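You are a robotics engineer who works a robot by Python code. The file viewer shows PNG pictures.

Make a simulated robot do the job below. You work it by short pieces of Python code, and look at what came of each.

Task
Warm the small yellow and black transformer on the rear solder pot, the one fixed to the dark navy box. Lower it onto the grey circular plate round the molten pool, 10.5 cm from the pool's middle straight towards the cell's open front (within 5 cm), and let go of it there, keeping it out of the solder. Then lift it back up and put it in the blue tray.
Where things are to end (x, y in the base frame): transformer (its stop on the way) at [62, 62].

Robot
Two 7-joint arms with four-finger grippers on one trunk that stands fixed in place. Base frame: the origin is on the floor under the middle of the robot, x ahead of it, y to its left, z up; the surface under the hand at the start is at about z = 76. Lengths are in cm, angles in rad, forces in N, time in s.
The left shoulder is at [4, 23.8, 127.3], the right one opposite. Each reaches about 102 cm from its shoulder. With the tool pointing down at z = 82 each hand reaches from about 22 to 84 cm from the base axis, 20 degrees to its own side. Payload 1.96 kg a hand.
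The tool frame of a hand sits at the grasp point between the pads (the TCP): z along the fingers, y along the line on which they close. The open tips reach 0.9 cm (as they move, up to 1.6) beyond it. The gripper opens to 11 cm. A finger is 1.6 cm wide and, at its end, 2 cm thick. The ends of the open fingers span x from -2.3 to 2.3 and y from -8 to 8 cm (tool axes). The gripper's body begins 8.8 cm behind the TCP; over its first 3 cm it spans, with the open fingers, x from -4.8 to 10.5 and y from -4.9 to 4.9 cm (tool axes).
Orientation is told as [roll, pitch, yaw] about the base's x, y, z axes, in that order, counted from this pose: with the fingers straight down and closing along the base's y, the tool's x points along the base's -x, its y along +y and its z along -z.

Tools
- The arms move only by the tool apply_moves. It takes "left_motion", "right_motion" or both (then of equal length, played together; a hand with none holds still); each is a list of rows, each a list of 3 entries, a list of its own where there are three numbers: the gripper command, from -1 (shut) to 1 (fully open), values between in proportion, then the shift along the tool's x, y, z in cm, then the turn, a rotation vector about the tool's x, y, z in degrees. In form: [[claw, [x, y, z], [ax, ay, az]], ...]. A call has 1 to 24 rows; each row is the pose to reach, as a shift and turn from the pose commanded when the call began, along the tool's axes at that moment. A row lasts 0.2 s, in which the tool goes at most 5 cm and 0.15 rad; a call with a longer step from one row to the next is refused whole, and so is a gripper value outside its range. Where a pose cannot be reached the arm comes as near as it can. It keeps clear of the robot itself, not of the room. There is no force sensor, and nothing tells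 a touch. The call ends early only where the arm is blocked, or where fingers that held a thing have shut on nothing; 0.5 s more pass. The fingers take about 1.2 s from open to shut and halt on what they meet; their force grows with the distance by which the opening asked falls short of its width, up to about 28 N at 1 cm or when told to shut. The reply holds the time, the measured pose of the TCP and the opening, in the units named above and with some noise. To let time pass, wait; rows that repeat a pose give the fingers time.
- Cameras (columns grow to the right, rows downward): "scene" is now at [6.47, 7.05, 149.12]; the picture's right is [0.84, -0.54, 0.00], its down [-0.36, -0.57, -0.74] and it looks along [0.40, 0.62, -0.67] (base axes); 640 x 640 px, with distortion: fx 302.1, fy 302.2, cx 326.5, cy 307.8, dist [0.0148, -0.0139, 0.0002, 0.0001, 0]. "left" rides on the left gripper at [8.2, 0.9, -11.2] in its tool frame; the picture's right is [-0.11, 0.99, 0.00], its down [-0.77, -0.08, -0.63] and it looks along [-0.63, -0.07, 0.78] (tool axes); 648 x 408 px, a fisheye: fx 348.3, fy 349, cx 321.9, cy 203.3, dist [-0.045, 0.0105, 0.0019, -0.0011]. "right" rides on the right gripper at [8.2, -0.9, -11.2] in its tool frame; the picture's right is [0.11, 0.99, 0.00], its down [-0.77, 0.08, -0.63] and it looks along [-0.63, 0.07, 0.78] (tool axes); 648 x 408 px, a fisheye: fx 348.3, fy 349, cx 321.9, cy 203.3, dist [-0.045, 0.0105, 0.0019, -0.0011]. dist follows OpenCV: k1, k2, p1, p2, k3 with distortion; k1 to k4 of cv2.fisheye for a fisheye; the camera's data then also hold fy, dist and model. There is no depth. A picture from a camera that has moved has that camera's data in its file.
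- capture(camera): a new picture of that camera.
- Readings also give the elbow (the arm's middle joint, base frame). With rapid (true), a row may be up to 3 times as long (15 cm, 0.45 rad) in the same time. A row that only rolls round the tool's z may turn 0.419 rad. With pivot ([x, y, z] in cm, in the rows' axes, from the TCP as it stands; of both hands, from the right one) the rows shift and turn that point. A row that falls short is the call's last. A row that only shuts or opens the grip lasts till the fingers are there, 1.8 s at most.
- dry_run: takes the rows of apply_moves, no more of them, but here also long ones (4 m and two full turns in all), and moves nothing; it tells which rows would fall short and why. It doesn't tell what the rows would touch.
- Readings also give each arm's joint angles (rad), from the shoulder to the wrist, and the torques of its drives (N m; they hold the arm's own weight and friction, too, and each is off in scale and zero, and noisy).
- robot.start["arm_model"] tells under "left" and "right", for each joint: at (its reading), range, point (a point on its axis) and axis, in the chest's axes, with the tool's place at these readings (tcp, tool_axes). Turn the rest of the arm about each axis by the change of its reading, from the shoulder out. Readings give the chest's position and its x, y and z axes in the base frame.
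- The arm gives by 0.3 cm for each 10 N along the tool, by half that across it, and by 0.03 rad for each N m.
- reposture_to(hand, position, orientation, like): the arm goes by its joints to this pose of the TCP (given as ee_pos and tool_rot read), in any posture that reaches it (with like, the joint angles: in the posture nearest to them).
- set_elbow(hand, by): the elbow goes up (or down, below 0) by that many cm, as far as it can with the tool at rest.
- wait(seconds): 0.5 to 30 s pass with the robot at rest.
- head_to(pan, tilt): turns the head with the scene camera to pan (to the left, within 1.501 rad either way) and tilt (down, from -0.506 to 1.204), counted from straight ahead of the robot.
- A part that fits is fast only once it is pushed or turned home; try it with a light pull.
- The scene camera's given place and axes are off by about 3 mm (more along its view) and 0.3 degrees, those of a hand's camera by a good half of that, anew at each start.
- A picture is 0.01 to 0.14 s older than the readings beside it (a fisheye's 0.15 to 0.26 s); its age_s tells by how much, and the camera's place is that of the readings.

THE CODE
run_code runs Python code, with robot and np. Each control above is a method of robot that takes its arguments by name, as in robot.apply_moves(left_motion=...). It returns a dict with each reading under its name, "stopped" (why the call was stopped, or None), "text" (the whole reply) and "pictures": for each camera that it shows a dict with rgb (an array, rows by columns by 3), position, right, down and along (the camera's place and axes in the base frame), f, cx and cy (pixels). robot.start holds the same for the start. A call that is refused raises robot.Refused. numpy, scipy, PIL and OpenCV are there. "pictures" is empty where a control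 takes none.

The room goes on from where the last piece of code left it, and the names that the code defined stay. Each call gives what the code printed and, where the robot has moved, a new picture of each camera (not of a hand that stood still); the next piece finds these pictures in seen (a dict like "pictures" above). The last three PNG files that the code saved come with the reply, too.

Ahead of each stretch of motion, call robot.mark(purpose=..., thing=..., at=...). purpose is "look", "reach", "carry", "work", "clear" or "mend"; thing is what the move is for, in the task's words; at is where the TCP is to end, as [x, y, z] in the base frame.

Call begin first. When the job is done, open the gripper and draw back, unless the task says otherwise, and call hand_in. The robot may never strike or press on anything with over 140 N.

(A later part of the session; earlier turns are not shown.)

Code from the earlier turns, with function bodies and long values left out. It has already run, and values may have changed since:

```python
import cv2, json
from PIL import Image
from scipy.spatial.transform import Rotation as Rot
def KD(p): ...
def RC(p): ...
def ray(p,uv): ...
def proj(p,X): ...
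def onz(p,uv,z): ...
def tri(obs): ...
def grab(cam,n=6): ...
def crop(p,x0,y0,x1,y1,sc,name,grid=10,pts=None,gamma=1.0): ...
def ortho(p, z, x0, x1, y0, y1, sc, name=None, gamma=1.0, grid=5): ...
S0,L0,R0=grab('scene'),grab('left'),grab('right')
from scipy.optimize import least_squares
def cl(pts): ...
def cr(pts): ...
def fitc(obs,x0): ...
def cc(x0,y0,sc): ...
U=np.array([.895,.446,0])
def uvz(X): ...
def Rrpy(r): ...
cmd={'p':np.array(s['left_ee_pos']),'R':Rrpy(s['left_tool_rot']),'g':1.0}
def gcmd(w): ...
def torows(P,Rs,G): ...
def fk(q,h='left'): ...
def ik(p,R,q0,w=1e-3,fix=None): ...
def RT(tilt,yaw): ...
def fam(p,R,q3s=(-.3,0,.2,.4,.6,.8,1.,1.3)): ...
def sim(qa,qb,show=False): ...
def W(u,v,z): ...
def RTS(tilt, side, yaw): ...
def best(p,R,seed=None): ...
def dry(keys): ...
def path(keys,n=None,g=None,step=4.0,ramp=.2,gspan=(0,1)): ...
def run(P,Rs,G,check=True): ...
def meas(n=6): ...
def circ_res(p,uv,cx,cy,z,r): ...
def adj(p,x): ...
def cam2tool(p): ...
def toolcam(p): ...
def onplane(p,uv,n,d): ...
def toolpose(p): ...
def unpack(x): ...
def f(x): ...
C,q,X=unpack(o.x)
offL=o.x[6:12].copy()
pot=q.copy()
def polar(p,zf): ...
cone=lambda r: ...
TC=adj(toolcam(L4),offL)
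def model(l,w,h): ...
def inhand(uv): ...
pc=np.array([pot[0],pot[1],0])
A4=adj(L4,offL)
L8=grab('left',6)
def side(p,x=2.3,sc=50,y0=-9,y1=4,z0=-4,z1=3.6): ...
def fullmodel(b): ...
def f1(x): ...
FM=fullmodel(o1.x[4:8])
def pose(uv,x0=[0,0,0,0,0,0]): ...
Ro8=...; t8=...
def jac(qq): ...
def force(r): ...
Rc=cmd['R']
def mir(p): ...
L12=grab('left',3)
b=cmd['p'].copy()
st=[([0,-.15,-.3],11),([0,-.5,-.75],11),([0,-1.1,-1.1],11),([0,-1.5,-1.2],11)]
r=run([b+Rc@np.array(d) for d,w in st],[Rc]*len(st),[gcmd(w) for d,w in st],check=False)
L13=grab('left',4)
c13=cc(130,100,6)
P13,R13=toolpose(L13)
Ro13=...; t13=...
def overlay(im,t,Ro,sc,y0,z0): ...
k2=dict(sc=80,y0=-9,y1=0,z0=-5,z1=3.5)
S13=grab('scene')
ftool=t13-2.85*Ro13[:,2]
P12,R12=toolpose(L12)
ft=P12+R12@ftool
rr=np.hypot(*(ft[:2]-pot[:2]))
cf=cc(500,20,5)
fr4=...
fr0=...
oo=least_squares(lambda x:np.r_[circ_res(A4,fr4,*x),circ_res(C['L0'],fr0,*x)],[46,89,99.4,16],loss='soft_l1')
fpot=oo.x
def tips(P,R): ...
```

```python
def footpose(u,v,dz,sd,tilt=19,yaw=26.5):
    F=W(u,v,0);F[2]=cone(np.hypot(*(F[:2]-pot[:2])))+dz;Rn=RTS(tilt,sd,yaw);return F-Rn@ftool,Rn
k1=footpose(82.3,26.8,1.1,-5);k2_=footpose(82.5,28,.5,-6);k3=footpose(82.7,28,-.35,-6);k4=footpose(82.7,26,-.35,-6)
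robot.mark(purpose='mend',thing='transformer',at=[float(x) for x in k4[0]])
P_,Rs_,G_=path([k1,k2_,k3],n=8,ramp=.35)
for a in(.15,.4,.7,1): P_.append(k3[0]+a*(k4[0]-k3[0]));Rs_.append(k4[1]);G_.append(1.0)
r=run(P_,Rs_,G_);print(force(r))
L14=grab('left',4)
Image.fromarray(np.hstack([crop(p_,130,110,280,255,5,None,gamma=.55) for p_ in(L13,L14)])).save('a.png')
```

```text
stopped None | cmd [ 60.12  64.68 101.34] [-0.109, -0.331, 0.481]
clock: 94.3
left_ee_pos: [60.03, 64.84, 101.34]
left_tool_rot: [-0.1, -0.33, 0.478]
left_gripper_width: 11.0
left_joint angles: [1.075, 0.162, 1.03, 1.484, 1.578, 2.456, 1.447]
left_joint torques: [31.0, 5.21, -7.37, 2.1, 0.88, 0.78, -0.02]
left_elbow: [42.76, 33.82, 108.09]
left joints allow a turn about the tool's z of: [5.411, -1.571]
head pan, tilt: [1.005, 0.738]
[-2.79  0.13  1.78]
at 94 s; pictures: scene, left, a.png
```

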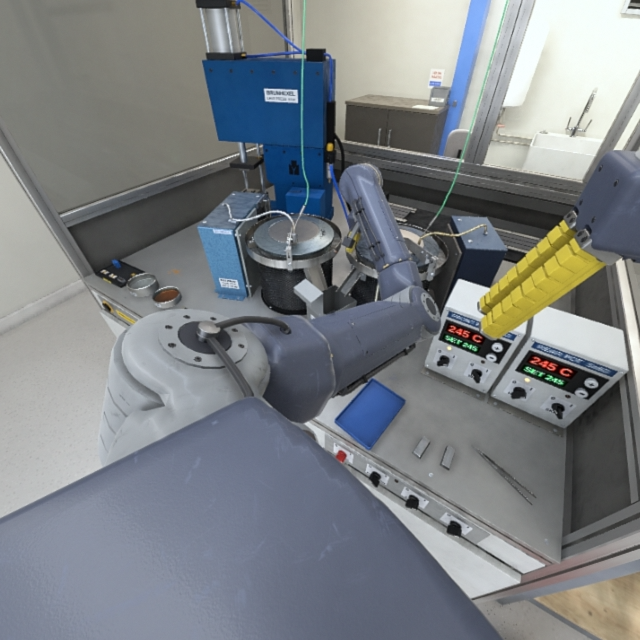

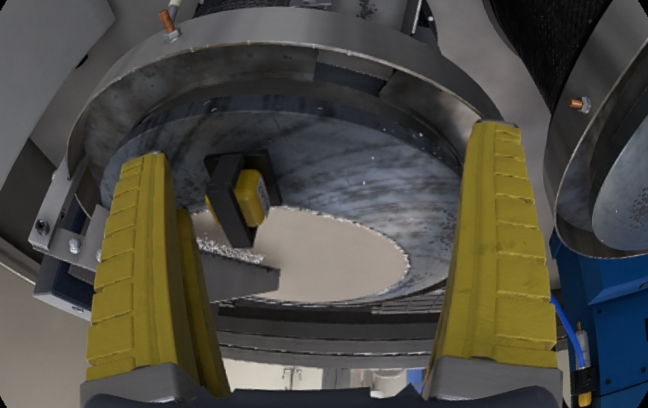

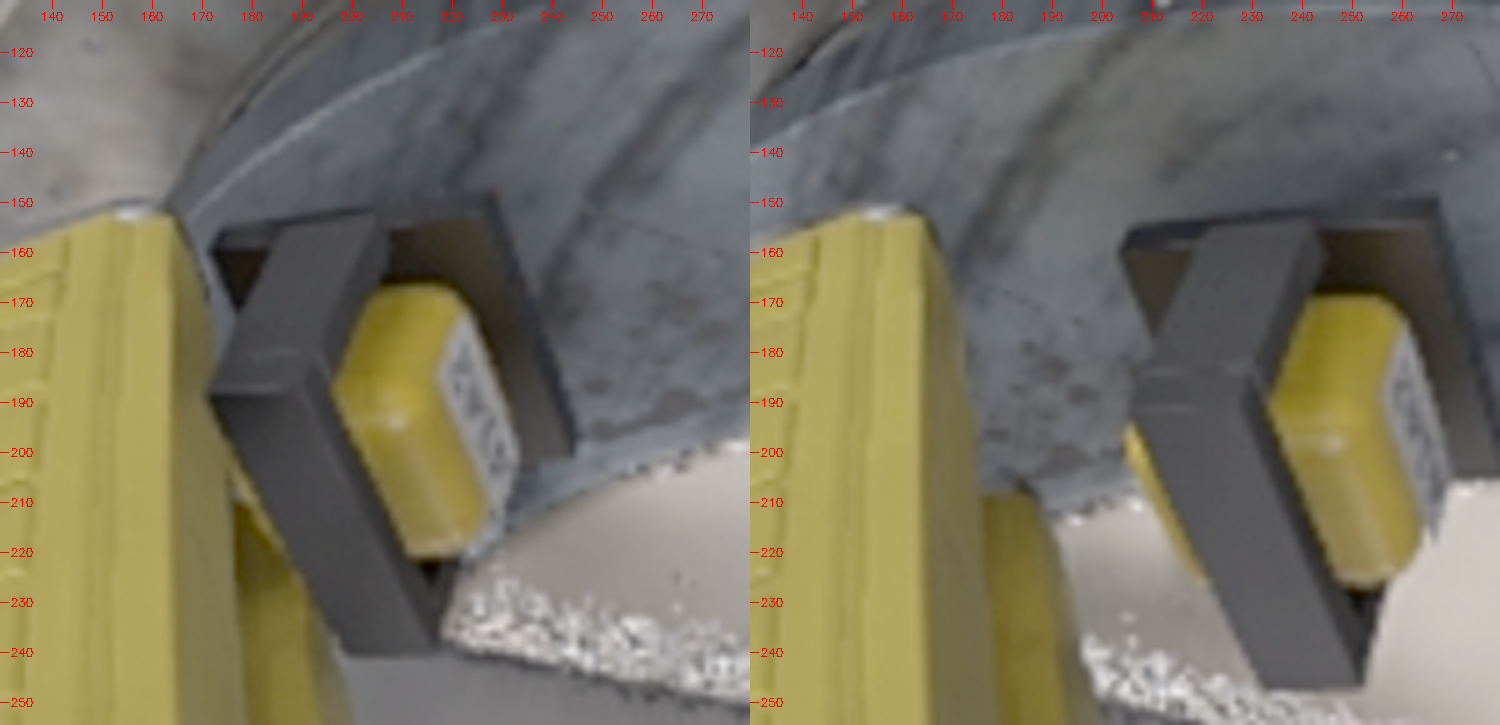

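```python
crop(L14,190,138,300,258,8,'a.png',gamma=.55)
c14=cc(130,110,5);P14,R14=toolpose(L14)
g=lambda x,y:c14(x-750,y)
t14,Ro14=pose([g(1264,692),g(1364,688),g(1133,411),g(1244,403),g(1203,228),g(1310,219),g(1440,218),g(1440,197),(282.5,204.5),g(1118,254),g(1129,230)],[0,-3.3,-1,0,0,0])
crop(L14,190,138,300,258,8,'a.png',gamma=.55,pts=proj(TC,FM@Ro14.T+t14))
Rw=R14@Ro14;top=P14+R14@t14;ft=top-2.85*Rw[:,2];rr=np.hypot(*(ft[:2]-pot[:2]))
print('foot',ft,uvz(ft),'r',rr,'dz',ft[2]-cone(rr),'mid',top-1.4*Rw[:,2],'rpy',Rot.from_matrix(Rw).as_euler('xyz',degrees=True))
print('target',pc-10.5*U)
```

```text
top [ 0.26 -3.29 -1.77] pitch,roll,yaw [5.77 4.23 1.35] res 0.75 foot [ 0.55 -3.09  1.06]
foot [ 61.39  62.03 100.76] [ 82.61  28.14 100.76] r 10.316343273350293 dz 0.30496812906125115 mid [ 61.08  61.91 102.17] rpy [ -1.77 -13.15  28.52]
target [61.52 61.3   0.  ]
at 94 s; pictures: a.png
```

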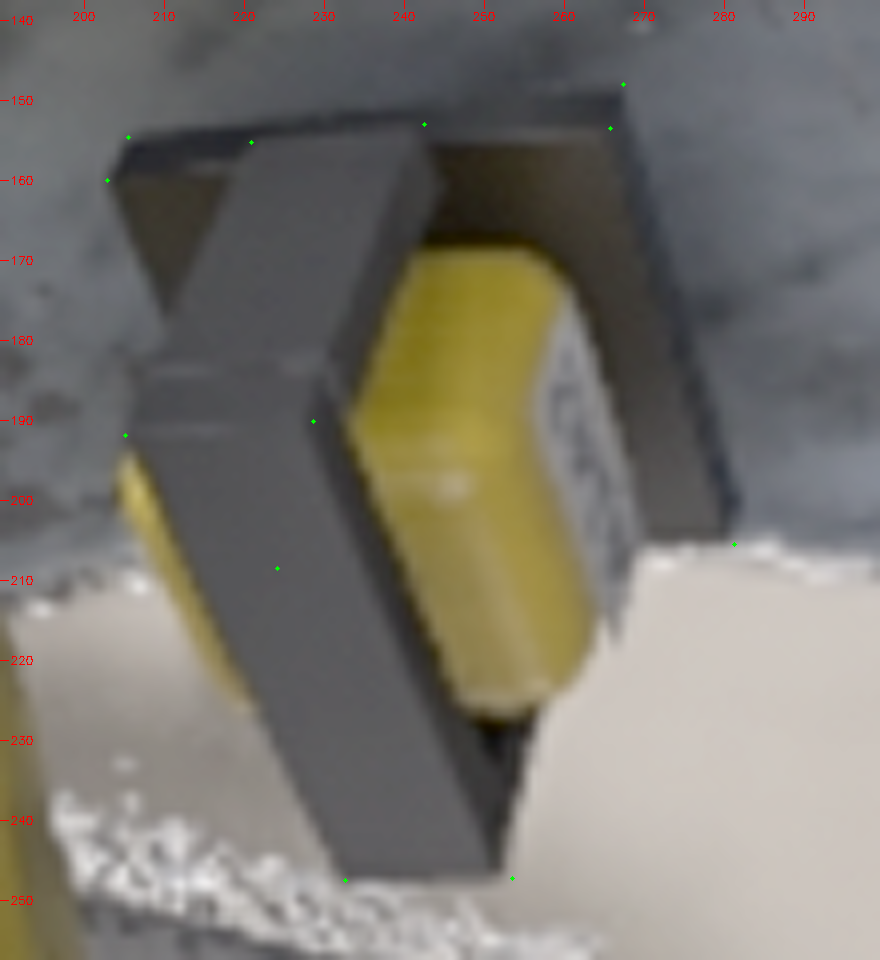

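```python
Ro_w=Rot.from_euler('xyz',[-1.3,-13.6,28.0],degrees=True).as_matrix();F=W(82.72,28.12,100.63)
Rq=Ro_w@RTS(8,0,0);Tq=F+1.95*Ro_w[:,2]-Rq@np.array([1.5,-.1,.45])-W(-.03,.12,.12);print(Tq,uvz(Tq))
robot.mark(purpose='reach',thing='transformer',at=[float(x) for x in Tq])
r=run(*path([(Tq,Rq)],n=7,g=gcmd(5.5),ramp=.35,gspan=(.35,1)))
r=robot.wait(seconds=5);print(r['clock'],r['left_gripper_width'],r['left_ee_pos'])
L15=grab('left',4)
crop(L15,215,80,425,225,6,'a.png',gamma=.55)
```

```text
[ 62.18  62.47 103.37] [ 83.51  28.18 103.37]
stopped None | cmd [ 62.18  62.47 103.37] [-0.024, -0.377, 0.492]
clock: 95.9
left_ee_pos: [62.11, 62.57, 103.47]
left_tool_rot: [-0.027, -0.378, 0.494]
left_gripper_width: 5.59
left_joint angles: [1.065, 0.105, 0.946, 1.534, 1.609, 2.381, 1.58]
left_joint torques: [31.77, 6.88, -7.88, 3.41, 0.36, -0.01, 0.05]
left_elbow: [43.14, 30.98, 107.94]
left joints allow a turn about the tool's z of: [5.585, -1.396]
head pan, tilt: [1.005, 0.738]
100.9 5.59 [62.03, 62.58, 103.41]
at 101 s; pictures: scene, left, a.png
```

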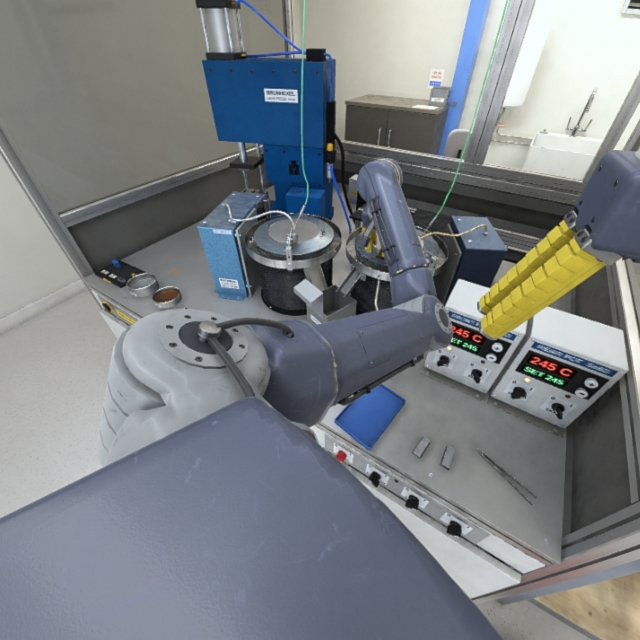

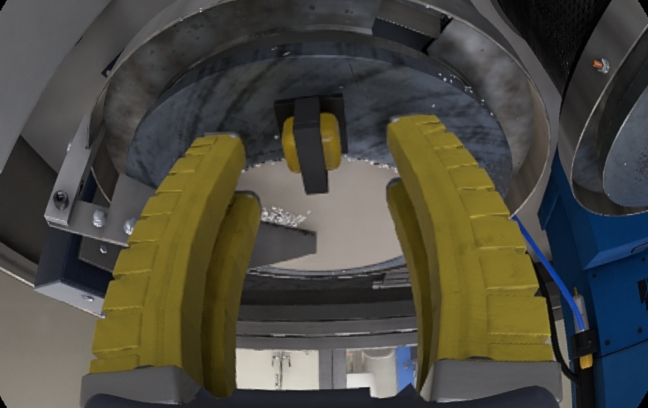

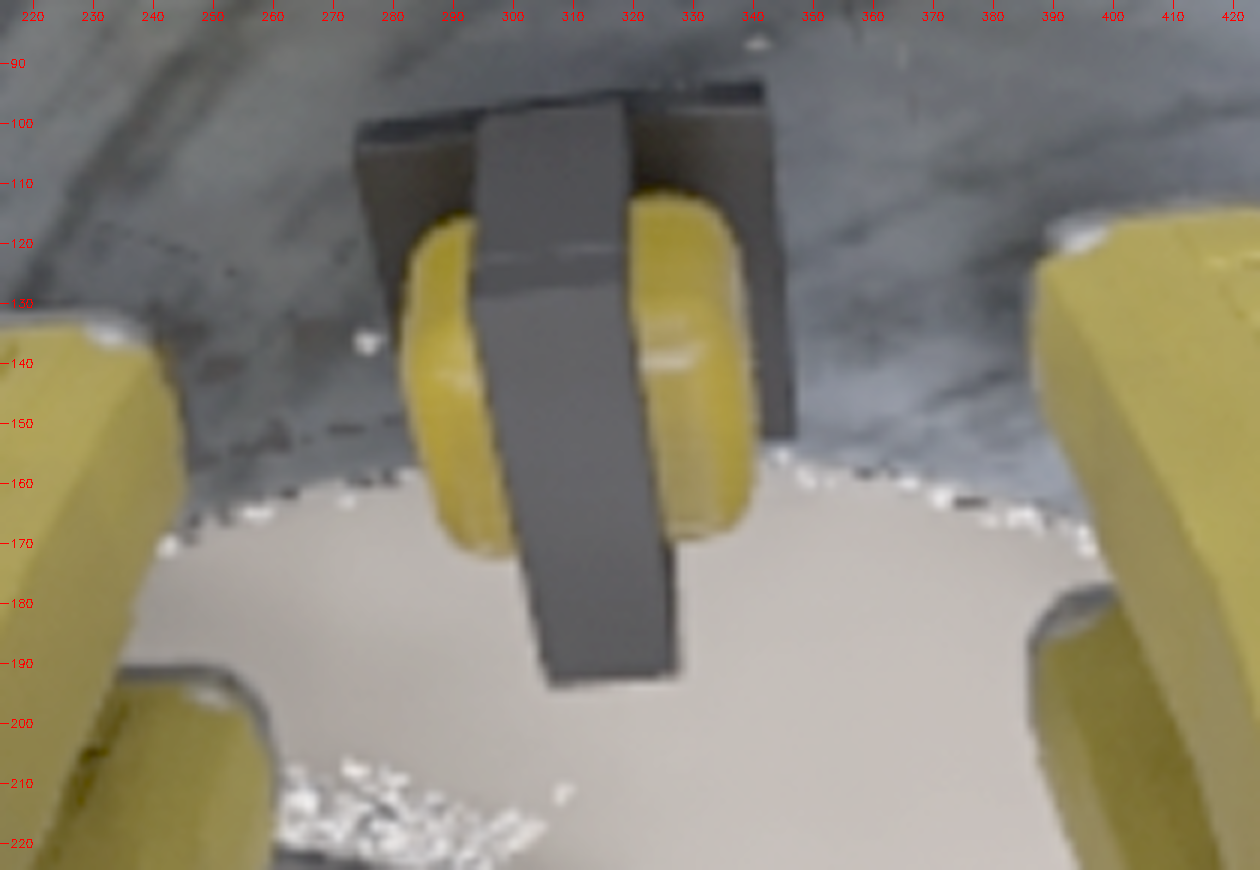

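```python
g=cc(215,80,6);P15,R15=toolpose(L15)
t15,Ro15=pose([g(547,689),g(681,678),g(471,295),g(632,283),g(480,113),g(624,99),g(767,101),g(764,80),g(798,438),g(356,146),g(358,123)],[1.3,0,-.5,0,0,0])
print('winding centre',t15-1.15*Ro15[:,2]);print('foot world',uvz(P15+R15@(t15-2.85*Ro15[:,2])))
A14=adj(L14,offL);A15=adj(L15,offL);h=lambda x,y:c14(x-750,y)
for a,b in[(h(1364,688),g(681,678)),(h(1244,403),g(632,283)),(h(1440,197),g(764,80)),(h(1118,254),g(356,146))]:
    X_,e=tri([(A14,a),(A15,b)]);print(R15.T@(X_-P15),e)
print((FM@Ro15.T+t15)[[1,3,7,9]])
```

```text
top [ 1.62 -0.2  -0.54] pitch,roll,yaw [ 8.22 -0.36  0.2 ] res 0.39 foot [ 2.02 -0.21  2.28]
winding centre [ 1.78 -0.2   0.6 ]
foot world [ 82.43  27.94 100.75]
[-0.29  0.23  0.09] [0.07, 0.07]
[ 2.85  0.25 -0.44] [0.09, 0.09]
[3.02 1.13 2.05] [0.1, 0.1]
[ 3.   -1.54  1.67] [0.12, 0.12]
[[ 0.12  0.25 -0.32]
 [ 3.12  0.24 -0.75]
 [ 3.31  1.09  1.64]
 [ 3.25 -1.52  1.28]]
at 101 s; pictures: none, as the robot has not moved
```

```python
p=cmd['p']+cmd['R']@np.array([.12,-.05,.22])
robot.mark(purpose='reach',thing='transformer',at=[float(x) for x in p])
r=run([p,p],[cmd['R']]*2,[gcmd(4),gcmd(1.3)],check=False)
L16=grab('left',3)
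crop(L16,215,80,425,225,6,'a.png',gamma=.55)
```

```text
stopped None | cmd [ 62.18  62.41 103.13] [-0.024, -0.377, 0.492]
clock: 102.0
left_ee_pos: [62.14, 62.64, 103.22]
left_tool_rot: [-0.022, -0.376, 0.489]
left_gripper_width: 2.02
left_joint angles: [1.063, 0.103, 0.942, 1.531, 1.609, 2.375, 1.583]
left_joint torques: [31.95, 5.24, -7.34, 2.8, 0.29, 0.2, -0.04]
left_elbow: [43.22, 31.3, 107.92]
left joints allow a turn about the tool's z of: [5.585, -1.396]
head pan, tilt: [1.005, 0.738]
at 102 s; pictures: scene, left, a.png
```

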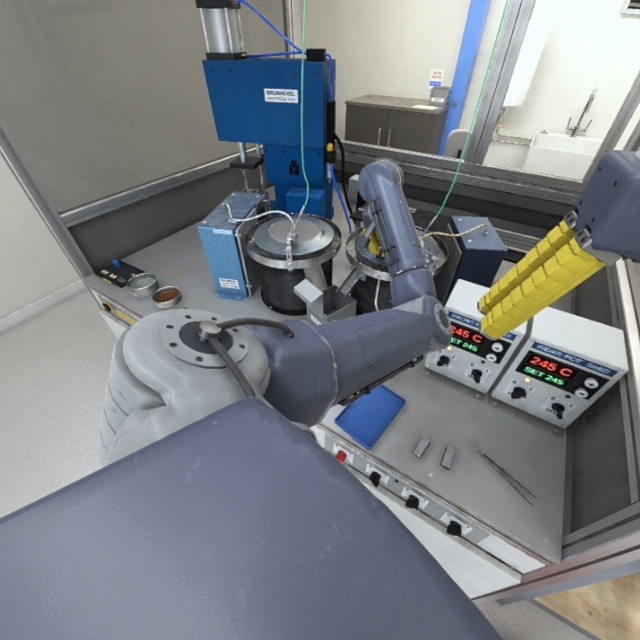

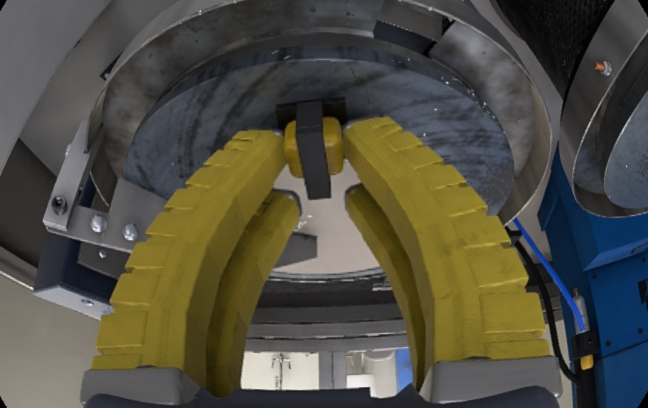

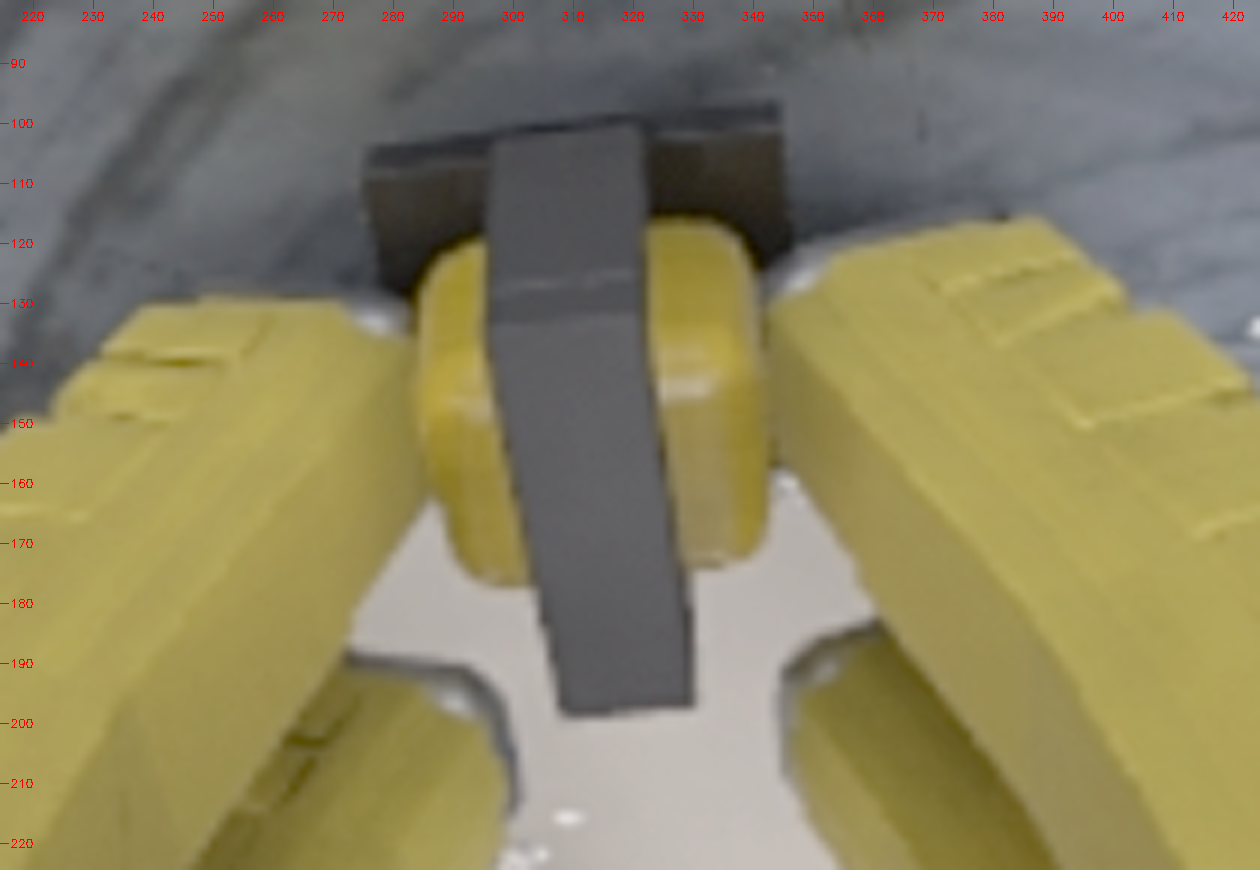

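```python
t16,Ro16=pose([g(560,718),g(696,707),g(487,324),g(648,311),g(492,140),g(638,123),g(782,126),g(779,101),None,g(362,172),g(367,148)],[1.3,0,-.5,0,0,0])
ftool=np.array([1.8,-.1,2.25])
Rt=RTS(8.5,0,19);Ft=np.array([39.3,34.5,76.25]);Tt=Ft-Rt@ftool;print(Tt)
back=[(cmd['p']+W(-1.2,0,2.6),RTS(23,0,28)),(W(76,27.3,106.3),RTS(26,1,28)),(W(67,23.5,102.5),RTS(29,5,28)),(W(58.5,17,90),RTS(28,7,25)),(Tt+[.4,.3,3.2],RTS(13,0,20))]
print(dry(back+[(Tt,Rt),(Tt+[0,0,4],RTS(14,0,19)),(Tt+[2,2,12],RTS(28,6,22))]))
pl=path(back,step=3.4);print(len(pl[0]),robot.dry_run(left_motion=torows(*pl))['text'])
```

```text
top [ 1.53 -0.11 -0.74] pitch,roll,yaw [ 7.85 -0.92  0.09] res 0.29 foot [ 1.92 -0.16  2.09]
[40.64 35.07 78.74]
every row is in reach
18 every row is in reach
at 102 s; pictures: scene
```

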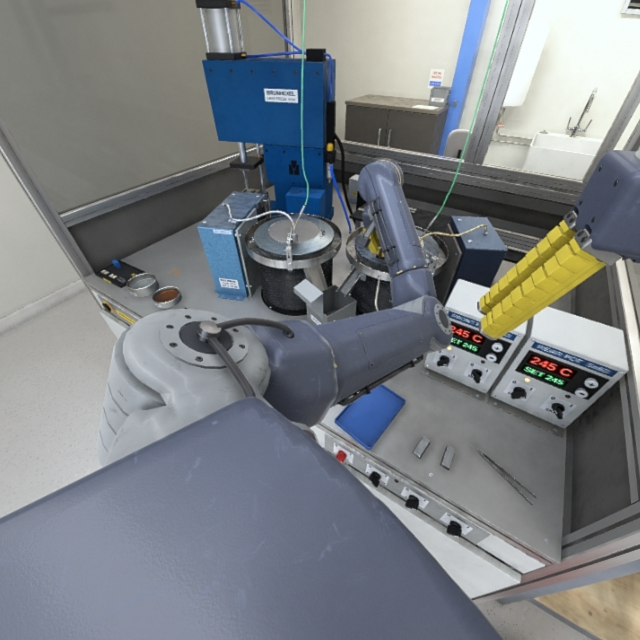

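```python
robot.mark(purpose='carry',thing='transformer',at=[float(x) for x in Tt])
r=run(*path(back,n=20))
L17=grab('left',4);S17=grab('scene',3)
crop(L17,215,80,425,225,6,'a.png',gamma=.55)
crop(L17,120,0,540,330,3,'b.png',gamma=.6,grid=20)
```

```text
stopped None | cmd [41.04 35.37 81.94] [-0.0, -0.227, 0.349]
clock: 106.8
left_ee_pos: [40.98, 35.56, 82.04]
left_tool_rot: [0.001, -0.227, 0.348]
left_gripper_width: 2.02
left_joint angles: [0.134, -0.166, 0.461, 2.25, 1.641, 2.861, 1.607]
left_joint torques: [14.94, 1.26, -1.83, 5.82, -0.03, 0.04, 0.02]
left_elbow: [12.66, 18.03, 84.33]
left joints allow a turn about the tool's z of: [4.538, 0.0]
head pan, tilt: [1.005, 0.738]
at 107 s; pictures: scene, left, a.png, b.png
```

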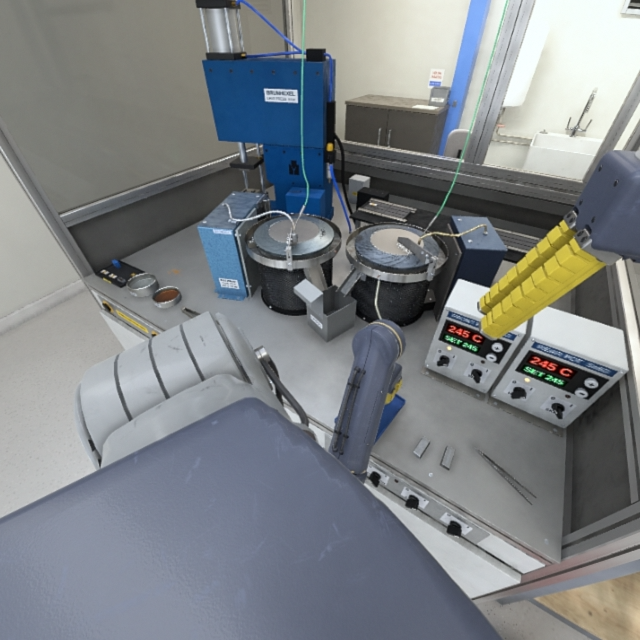

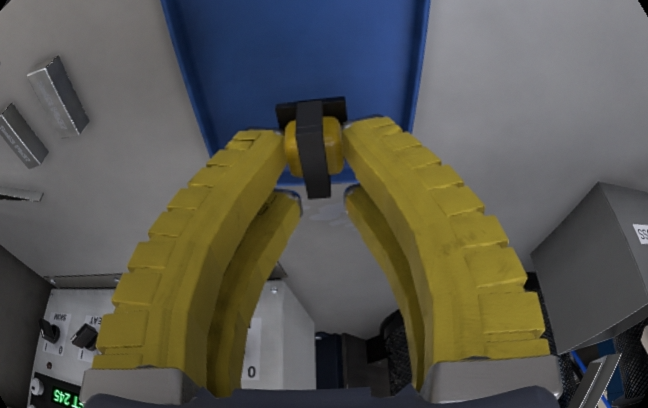

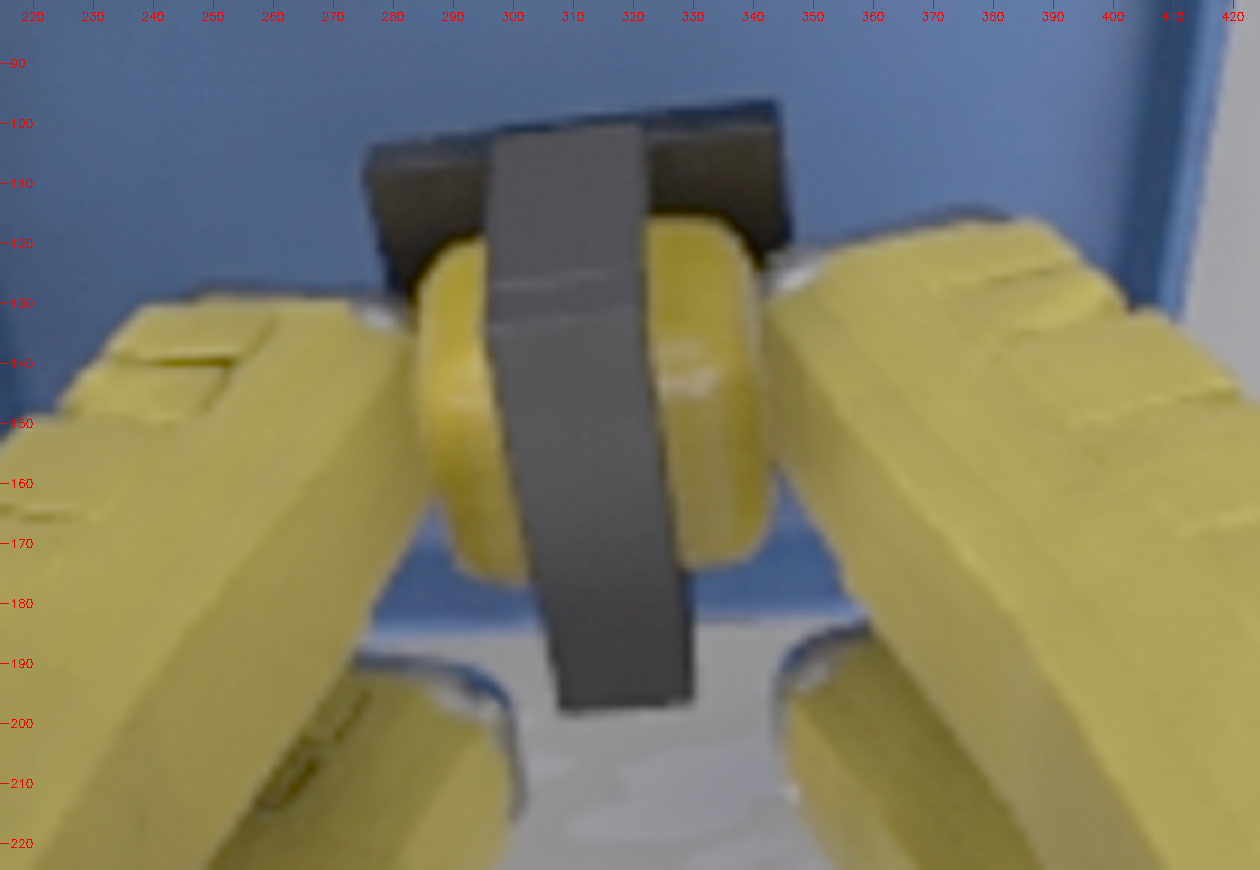

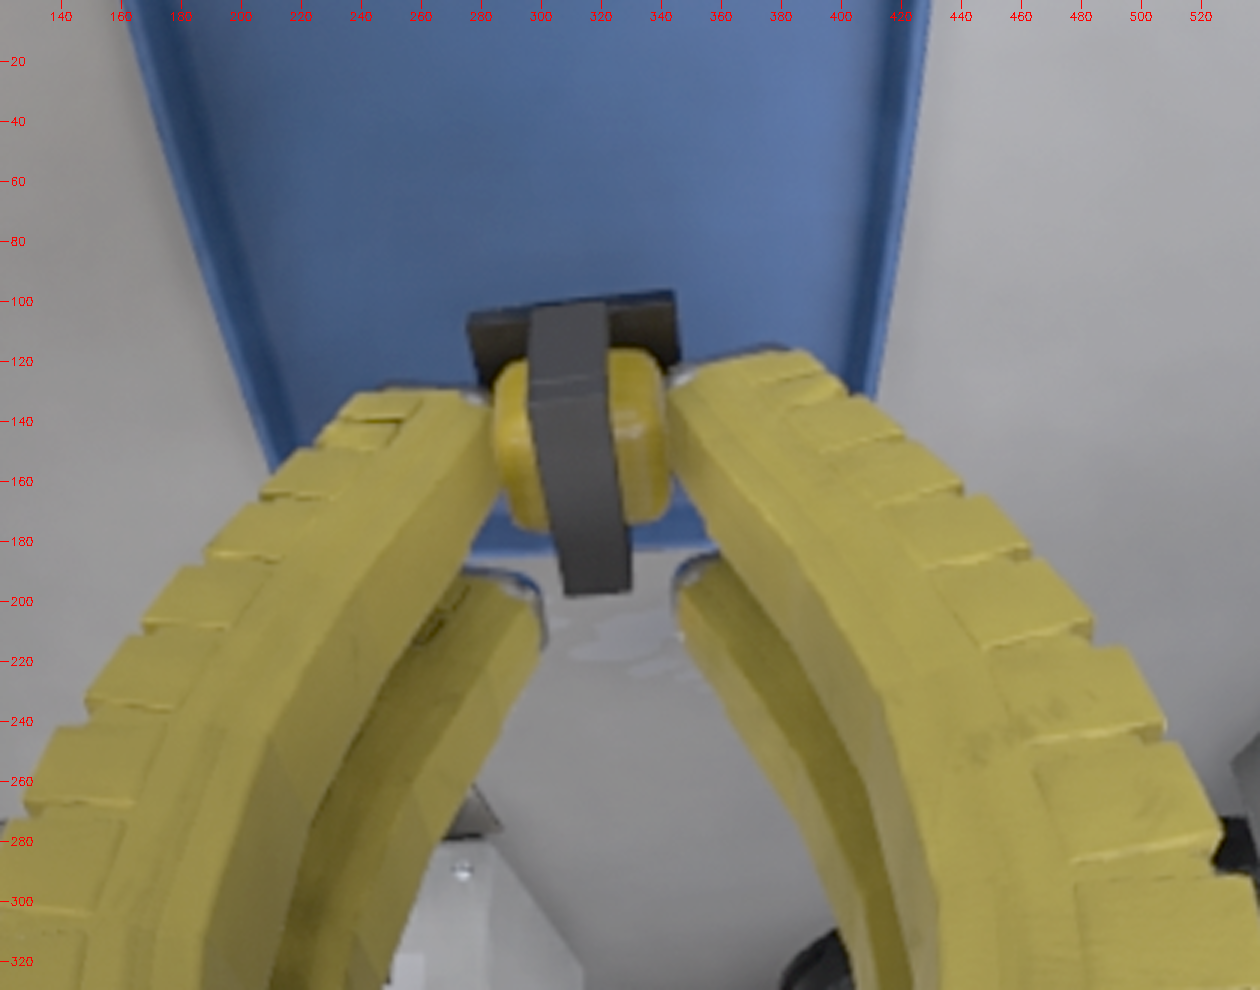

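```python
A17=adj(L17,offL);gg=cc(120,0,3)
E=onz(A17,[gg(140,0),gg(275,455),gg(918,0),gg(866,390),gg(660,543)],77.0);print(E)
Rt=RTS(8.5,0,18);Tt=np.array([40.9,34.85,78.5])
n_=np.array([-np.sin(.27),np.cos(.27),0]);print((E-Tt)@n_)
robot.mark(purpose='carry',thing='transformer',at=[float(x) for x in Tt])
r=run(*path([(Tt,Rt)],n=5,ramp=.4))
L18=grab('left',3)
Image.fromarray(np.hstack([crop(p_,250,80,380,215,5,None,gamma=.55) for p_ in(L17,L18)])).save('a.png')
```

```text
[[36.05 27.85 77.  ]
 [44.65 30.3  77.  ]
 [33.93 38.28 77.  ]
 [40.85 40.31 77.  ]
 [45.53 37.9  77.  ]]
[-5.46 -5.38  5.17  5.28  1.71]
stopped None | cmd [40.9  34.85 78.5 ] [0.0, -0.148, 0.314]
clock: 108.0
left_ee_pos: [40.87, 35.14, 78.73]
left_tool_rot: [0.003, -0.153, 0.317]
left_gripper_width: 2.01
left_joint angles: [0.117, -0.159, 0.45, 2.164, 1.724, 2.779, 1.682]
left_joint torques: [12.87, 0.28, -1.5, 3.43, 0.33, 0.29, 0.04]
left_elbow: [12.26, 18.41, 83.96]
left joints allow a turn about the tool's z of: [6.109, 0.0]
head pan, tilt: [1.005, 0.738]
at 108 s; pictures: scene, left, a.png
```

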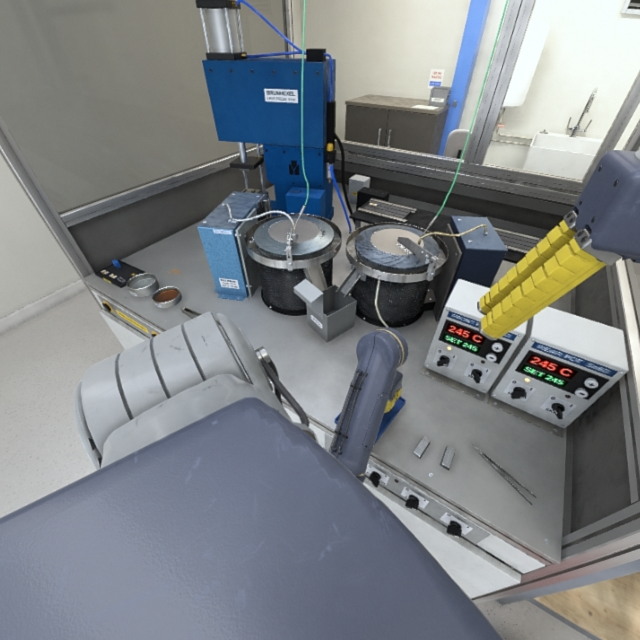

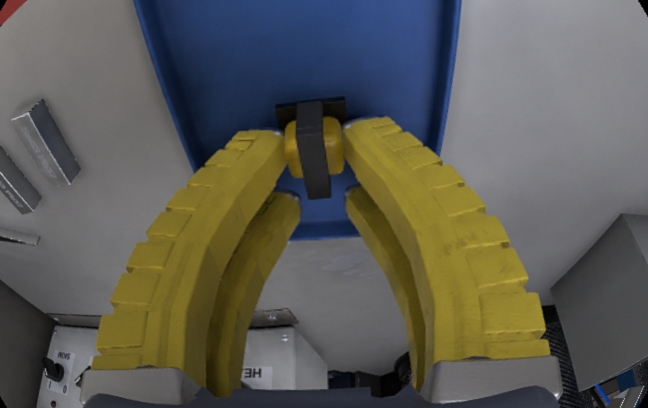

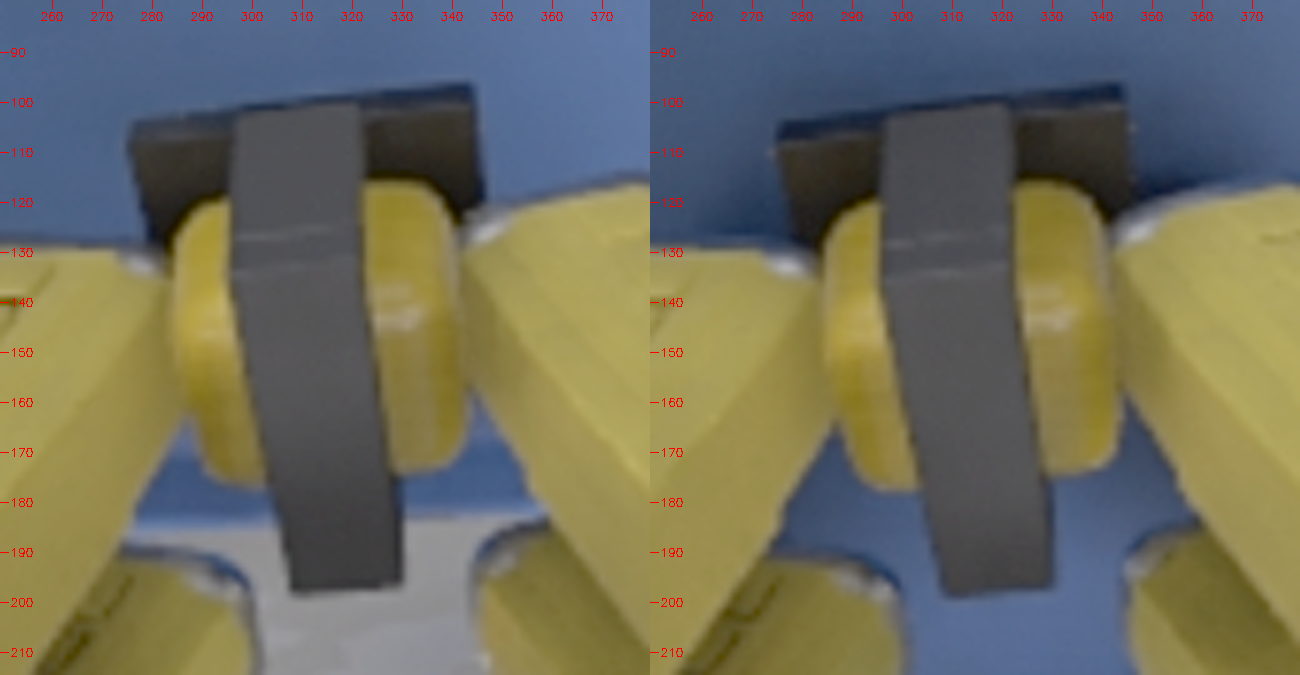

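```python
keys=[(cmd['p']+[.1,0,4],RTS(14,0,19)),(np.array([45,40,92.]),RTS(29,7,24))]
P_,Rs_,G_=path(keys,n=9,ramp=.3)
G_=[gcmd(w) for w in(4,4,4.5,6,8,10,11,11,11)]
robot.mark(purpose='clear',thing='transformer',at=[45.,40.,92.])
r=run([cmd['p']]+P_,[cmd['R']]+Rs_,[gcmd(4)]+G_)
R19=grab('right',4);S19=grab('scene',4)
Image.fromarray(np.hstack([crop(p_,215,40,450,270,3,None,grid=0) for p_ in(R0,R19)])).save('a.png')
Image.fromarray(np.hstack([crop(p_,290,200,640,560,2,None,grid=0) for p_ in(S0,S19)])).save('b.png')
```

```text
NOT RUN left hand would fall short: row 5, 6 (row 5: the arm would meet the robot's body; short by 1.9 cm and 0.052 rad; another posture of the arm reaches the last pose)
at 108 s; pictures: scene, a.png, b.png
```

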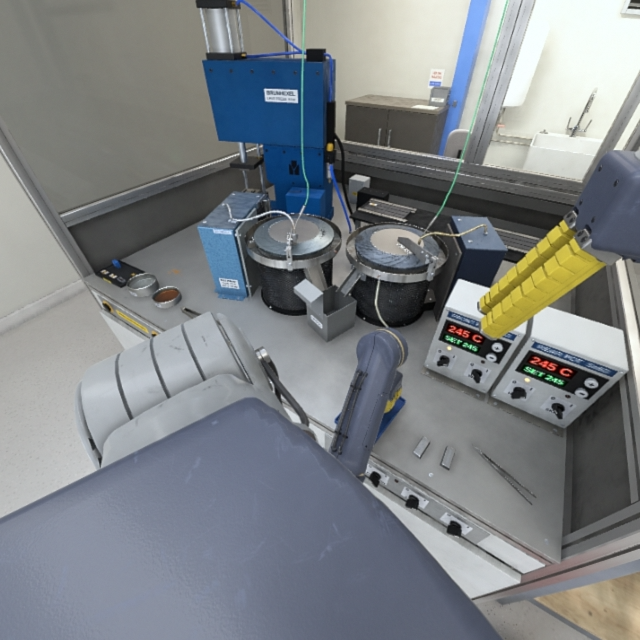

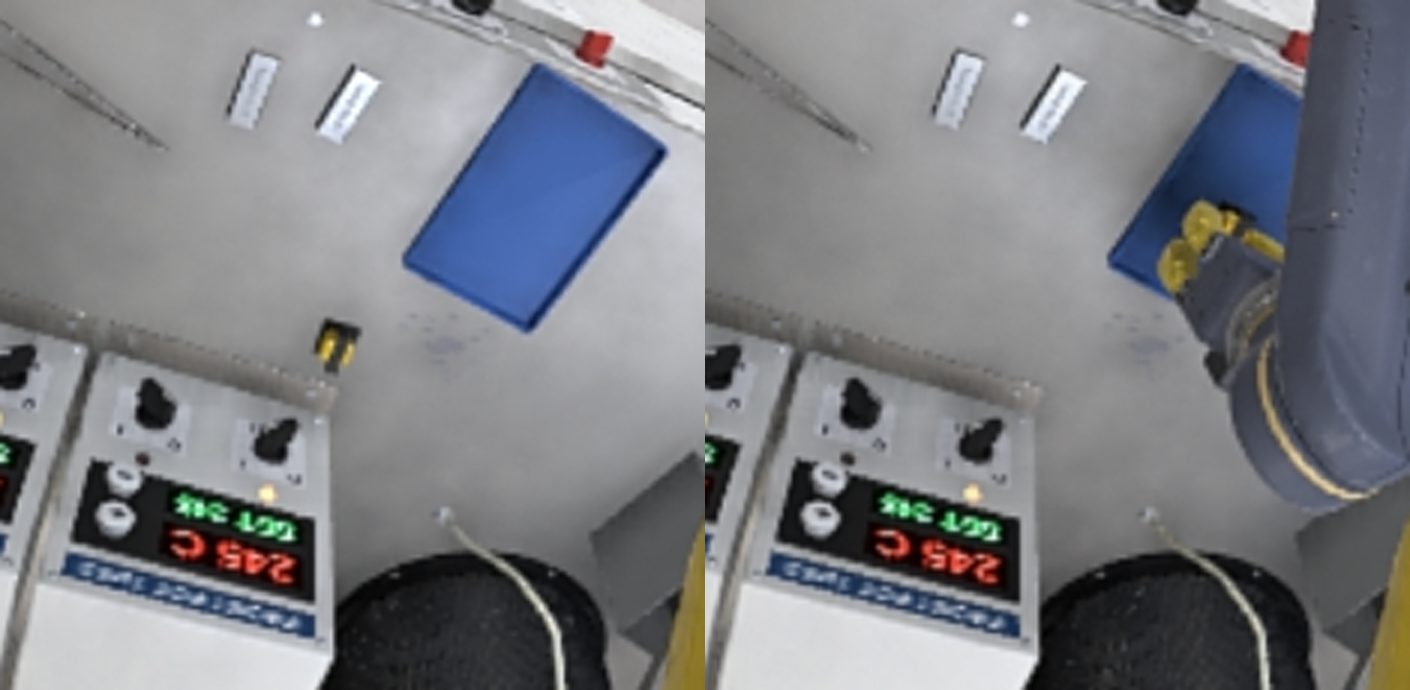

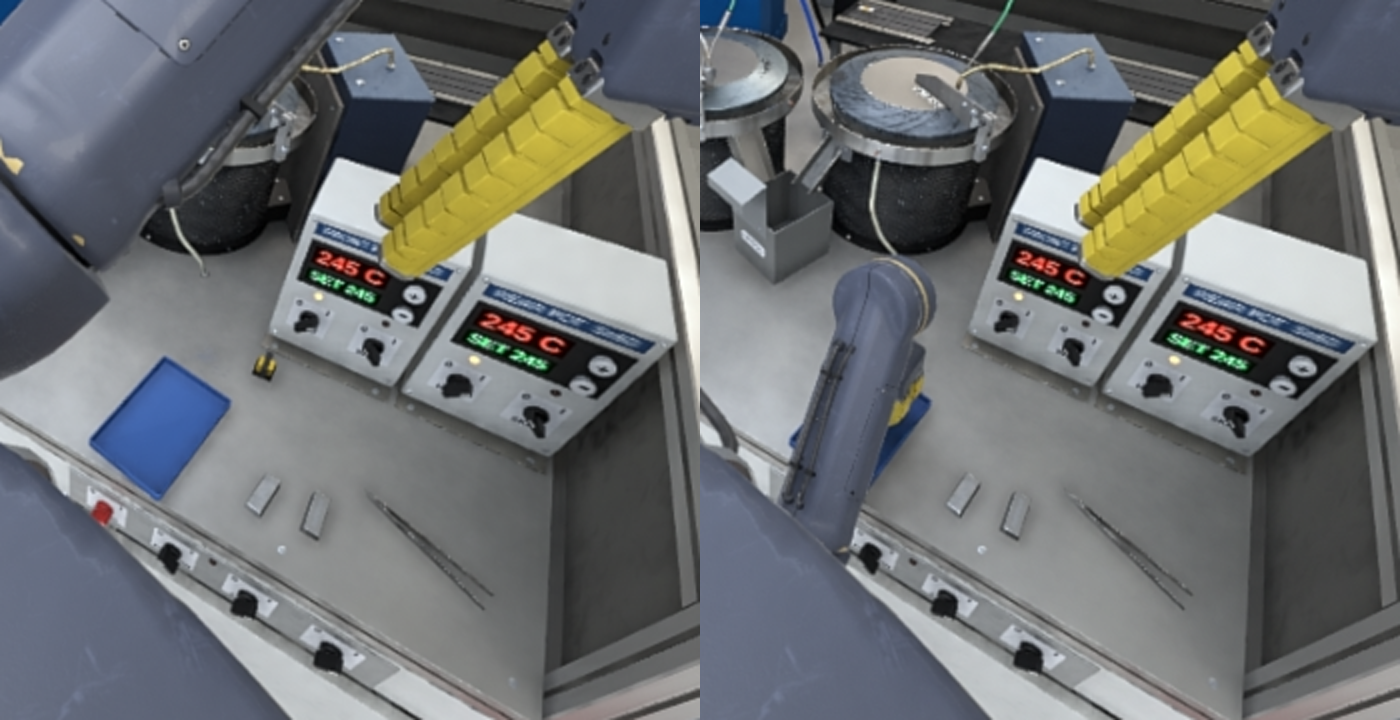

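```python
fw=np.array([np.cos(.314),np.sin(.314),0])
for a,t1,end in((1.5,16,[47,40,92.]),(2.5,18,[48,40,92.]),(2.5,22,[48,41,91.]),(3.5,18,[49,41,91.])):
    P_,Rs_,G_=path([(cmd['p']+a*fw+[0,0,4],RTS(t1,0,19)),(np.array(end),RTS(30,7,24))],n=9,ramp=.3)
    pl=([cmd['p']]+P_,[cmd['R']]+Rs_,[gcmd(w) for w in(4,4,4,4.5,6,8,10,11,11,11)])
    t=robot.dry_run(left_motion=torows(*pl))['text'];print(a,t1,t)
    if 'every row' in t:
        robot.mark(purpose='clear',thing='transformer',at=[float(x) for x in end])
        r=run(*pl,check=False);break
R19=grab('right',4);S19=grab('scene',4)
Image.fromarray(np.hstack([crop(p_,215,40,450,270,3,None,grid=0) for p_ in(R0,R19)])).save('a.png')
Image.fromarray(np.hstack([crop(p_,290,200,640,560,2,None,grid=0) for p_ in(S0,S19)])).save('b.png')
```

```text
1.5 16 every row is in reach
stopped None | cmd [47. 40. 92.] [0.135, -0.522, 0.383]
clock: 111.1
left_ee_pos: [46.89, 40.01, 91.84]
left_tool_rot: [0.139, -0.518, 0.382]
left_gripper_width: 10.93
left_joint angles: [0.271, -0.113, 0.398, 2.325, 1.731, 2.588, 1.855]
left_joint torques: [18.22, 1.96, -1.35, 4.65, -0.05, -0.25, 0.06]
left_elbow: [18.88, 20.21, 85.56]
left joints allow a turn about the tool's z of: [6.283, -0.349]
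head pan, tilt: [1.005, 0.738]
at 111 s; pictures: scene, left, a.png, b.png
```

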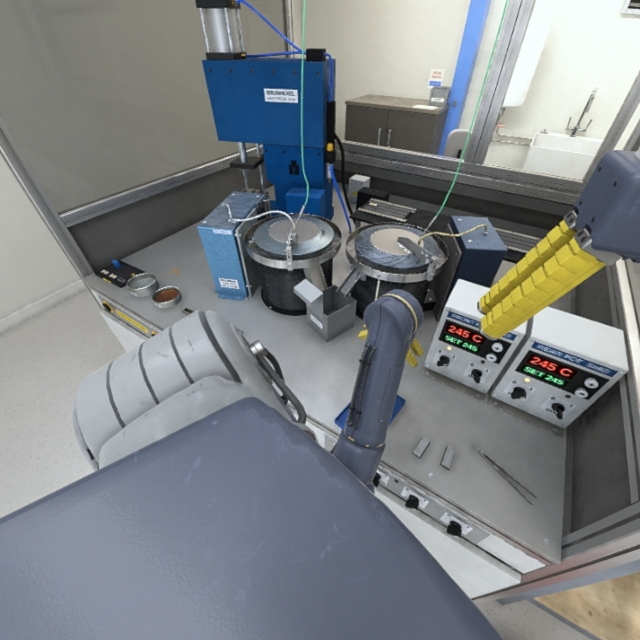

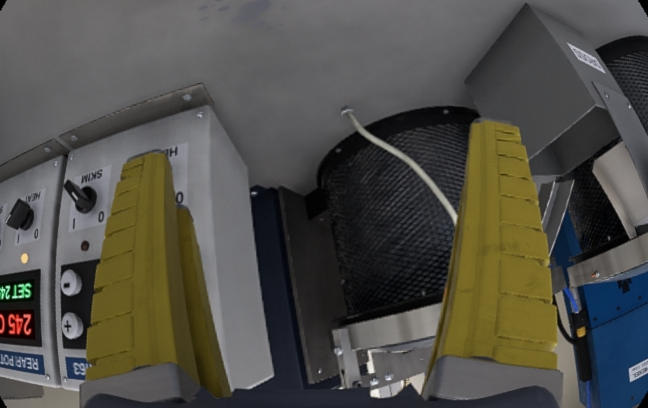

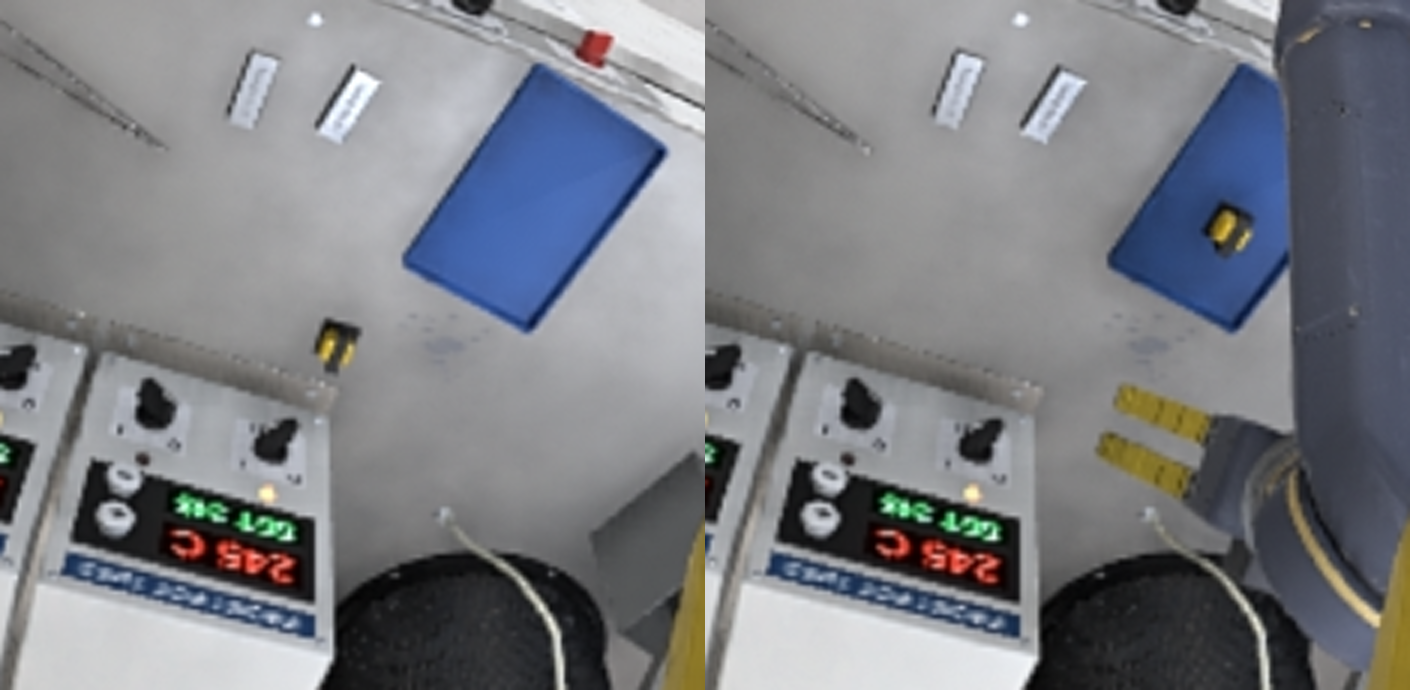

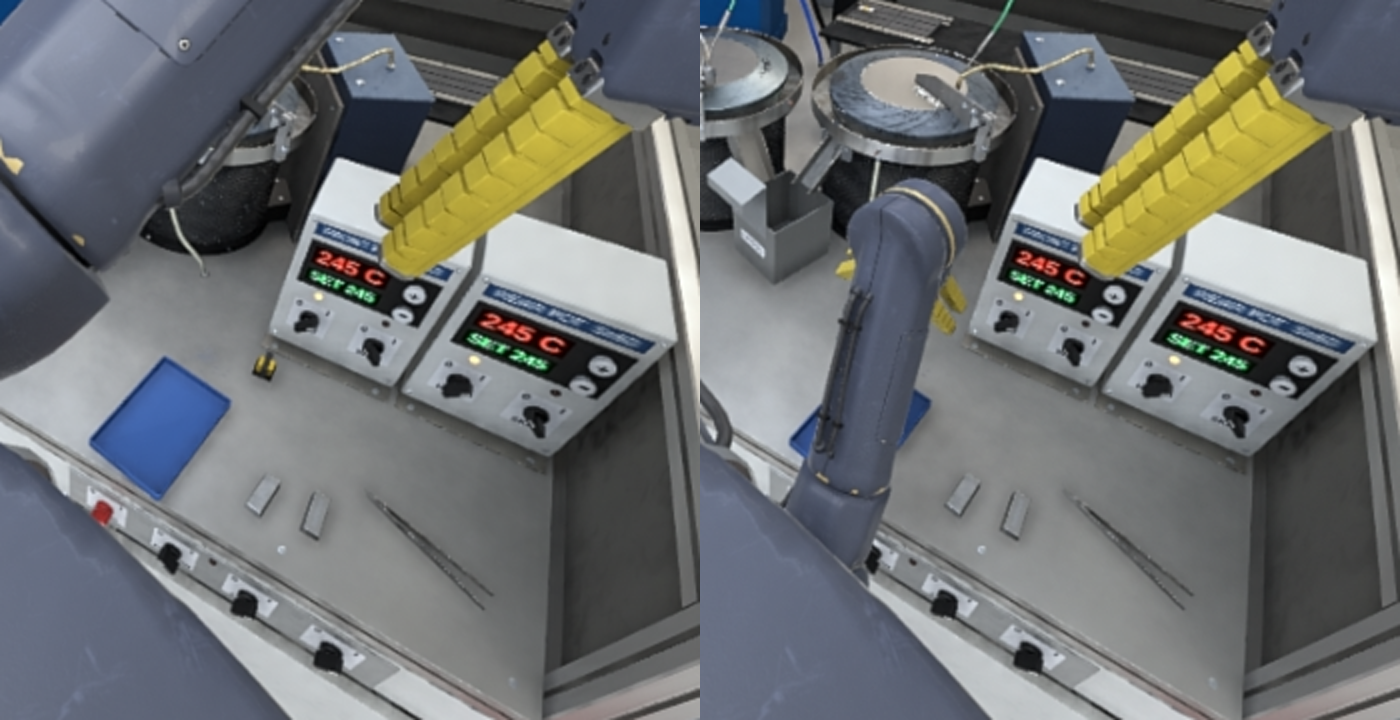

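Request:
hand_in()

```text
Handed in.
```

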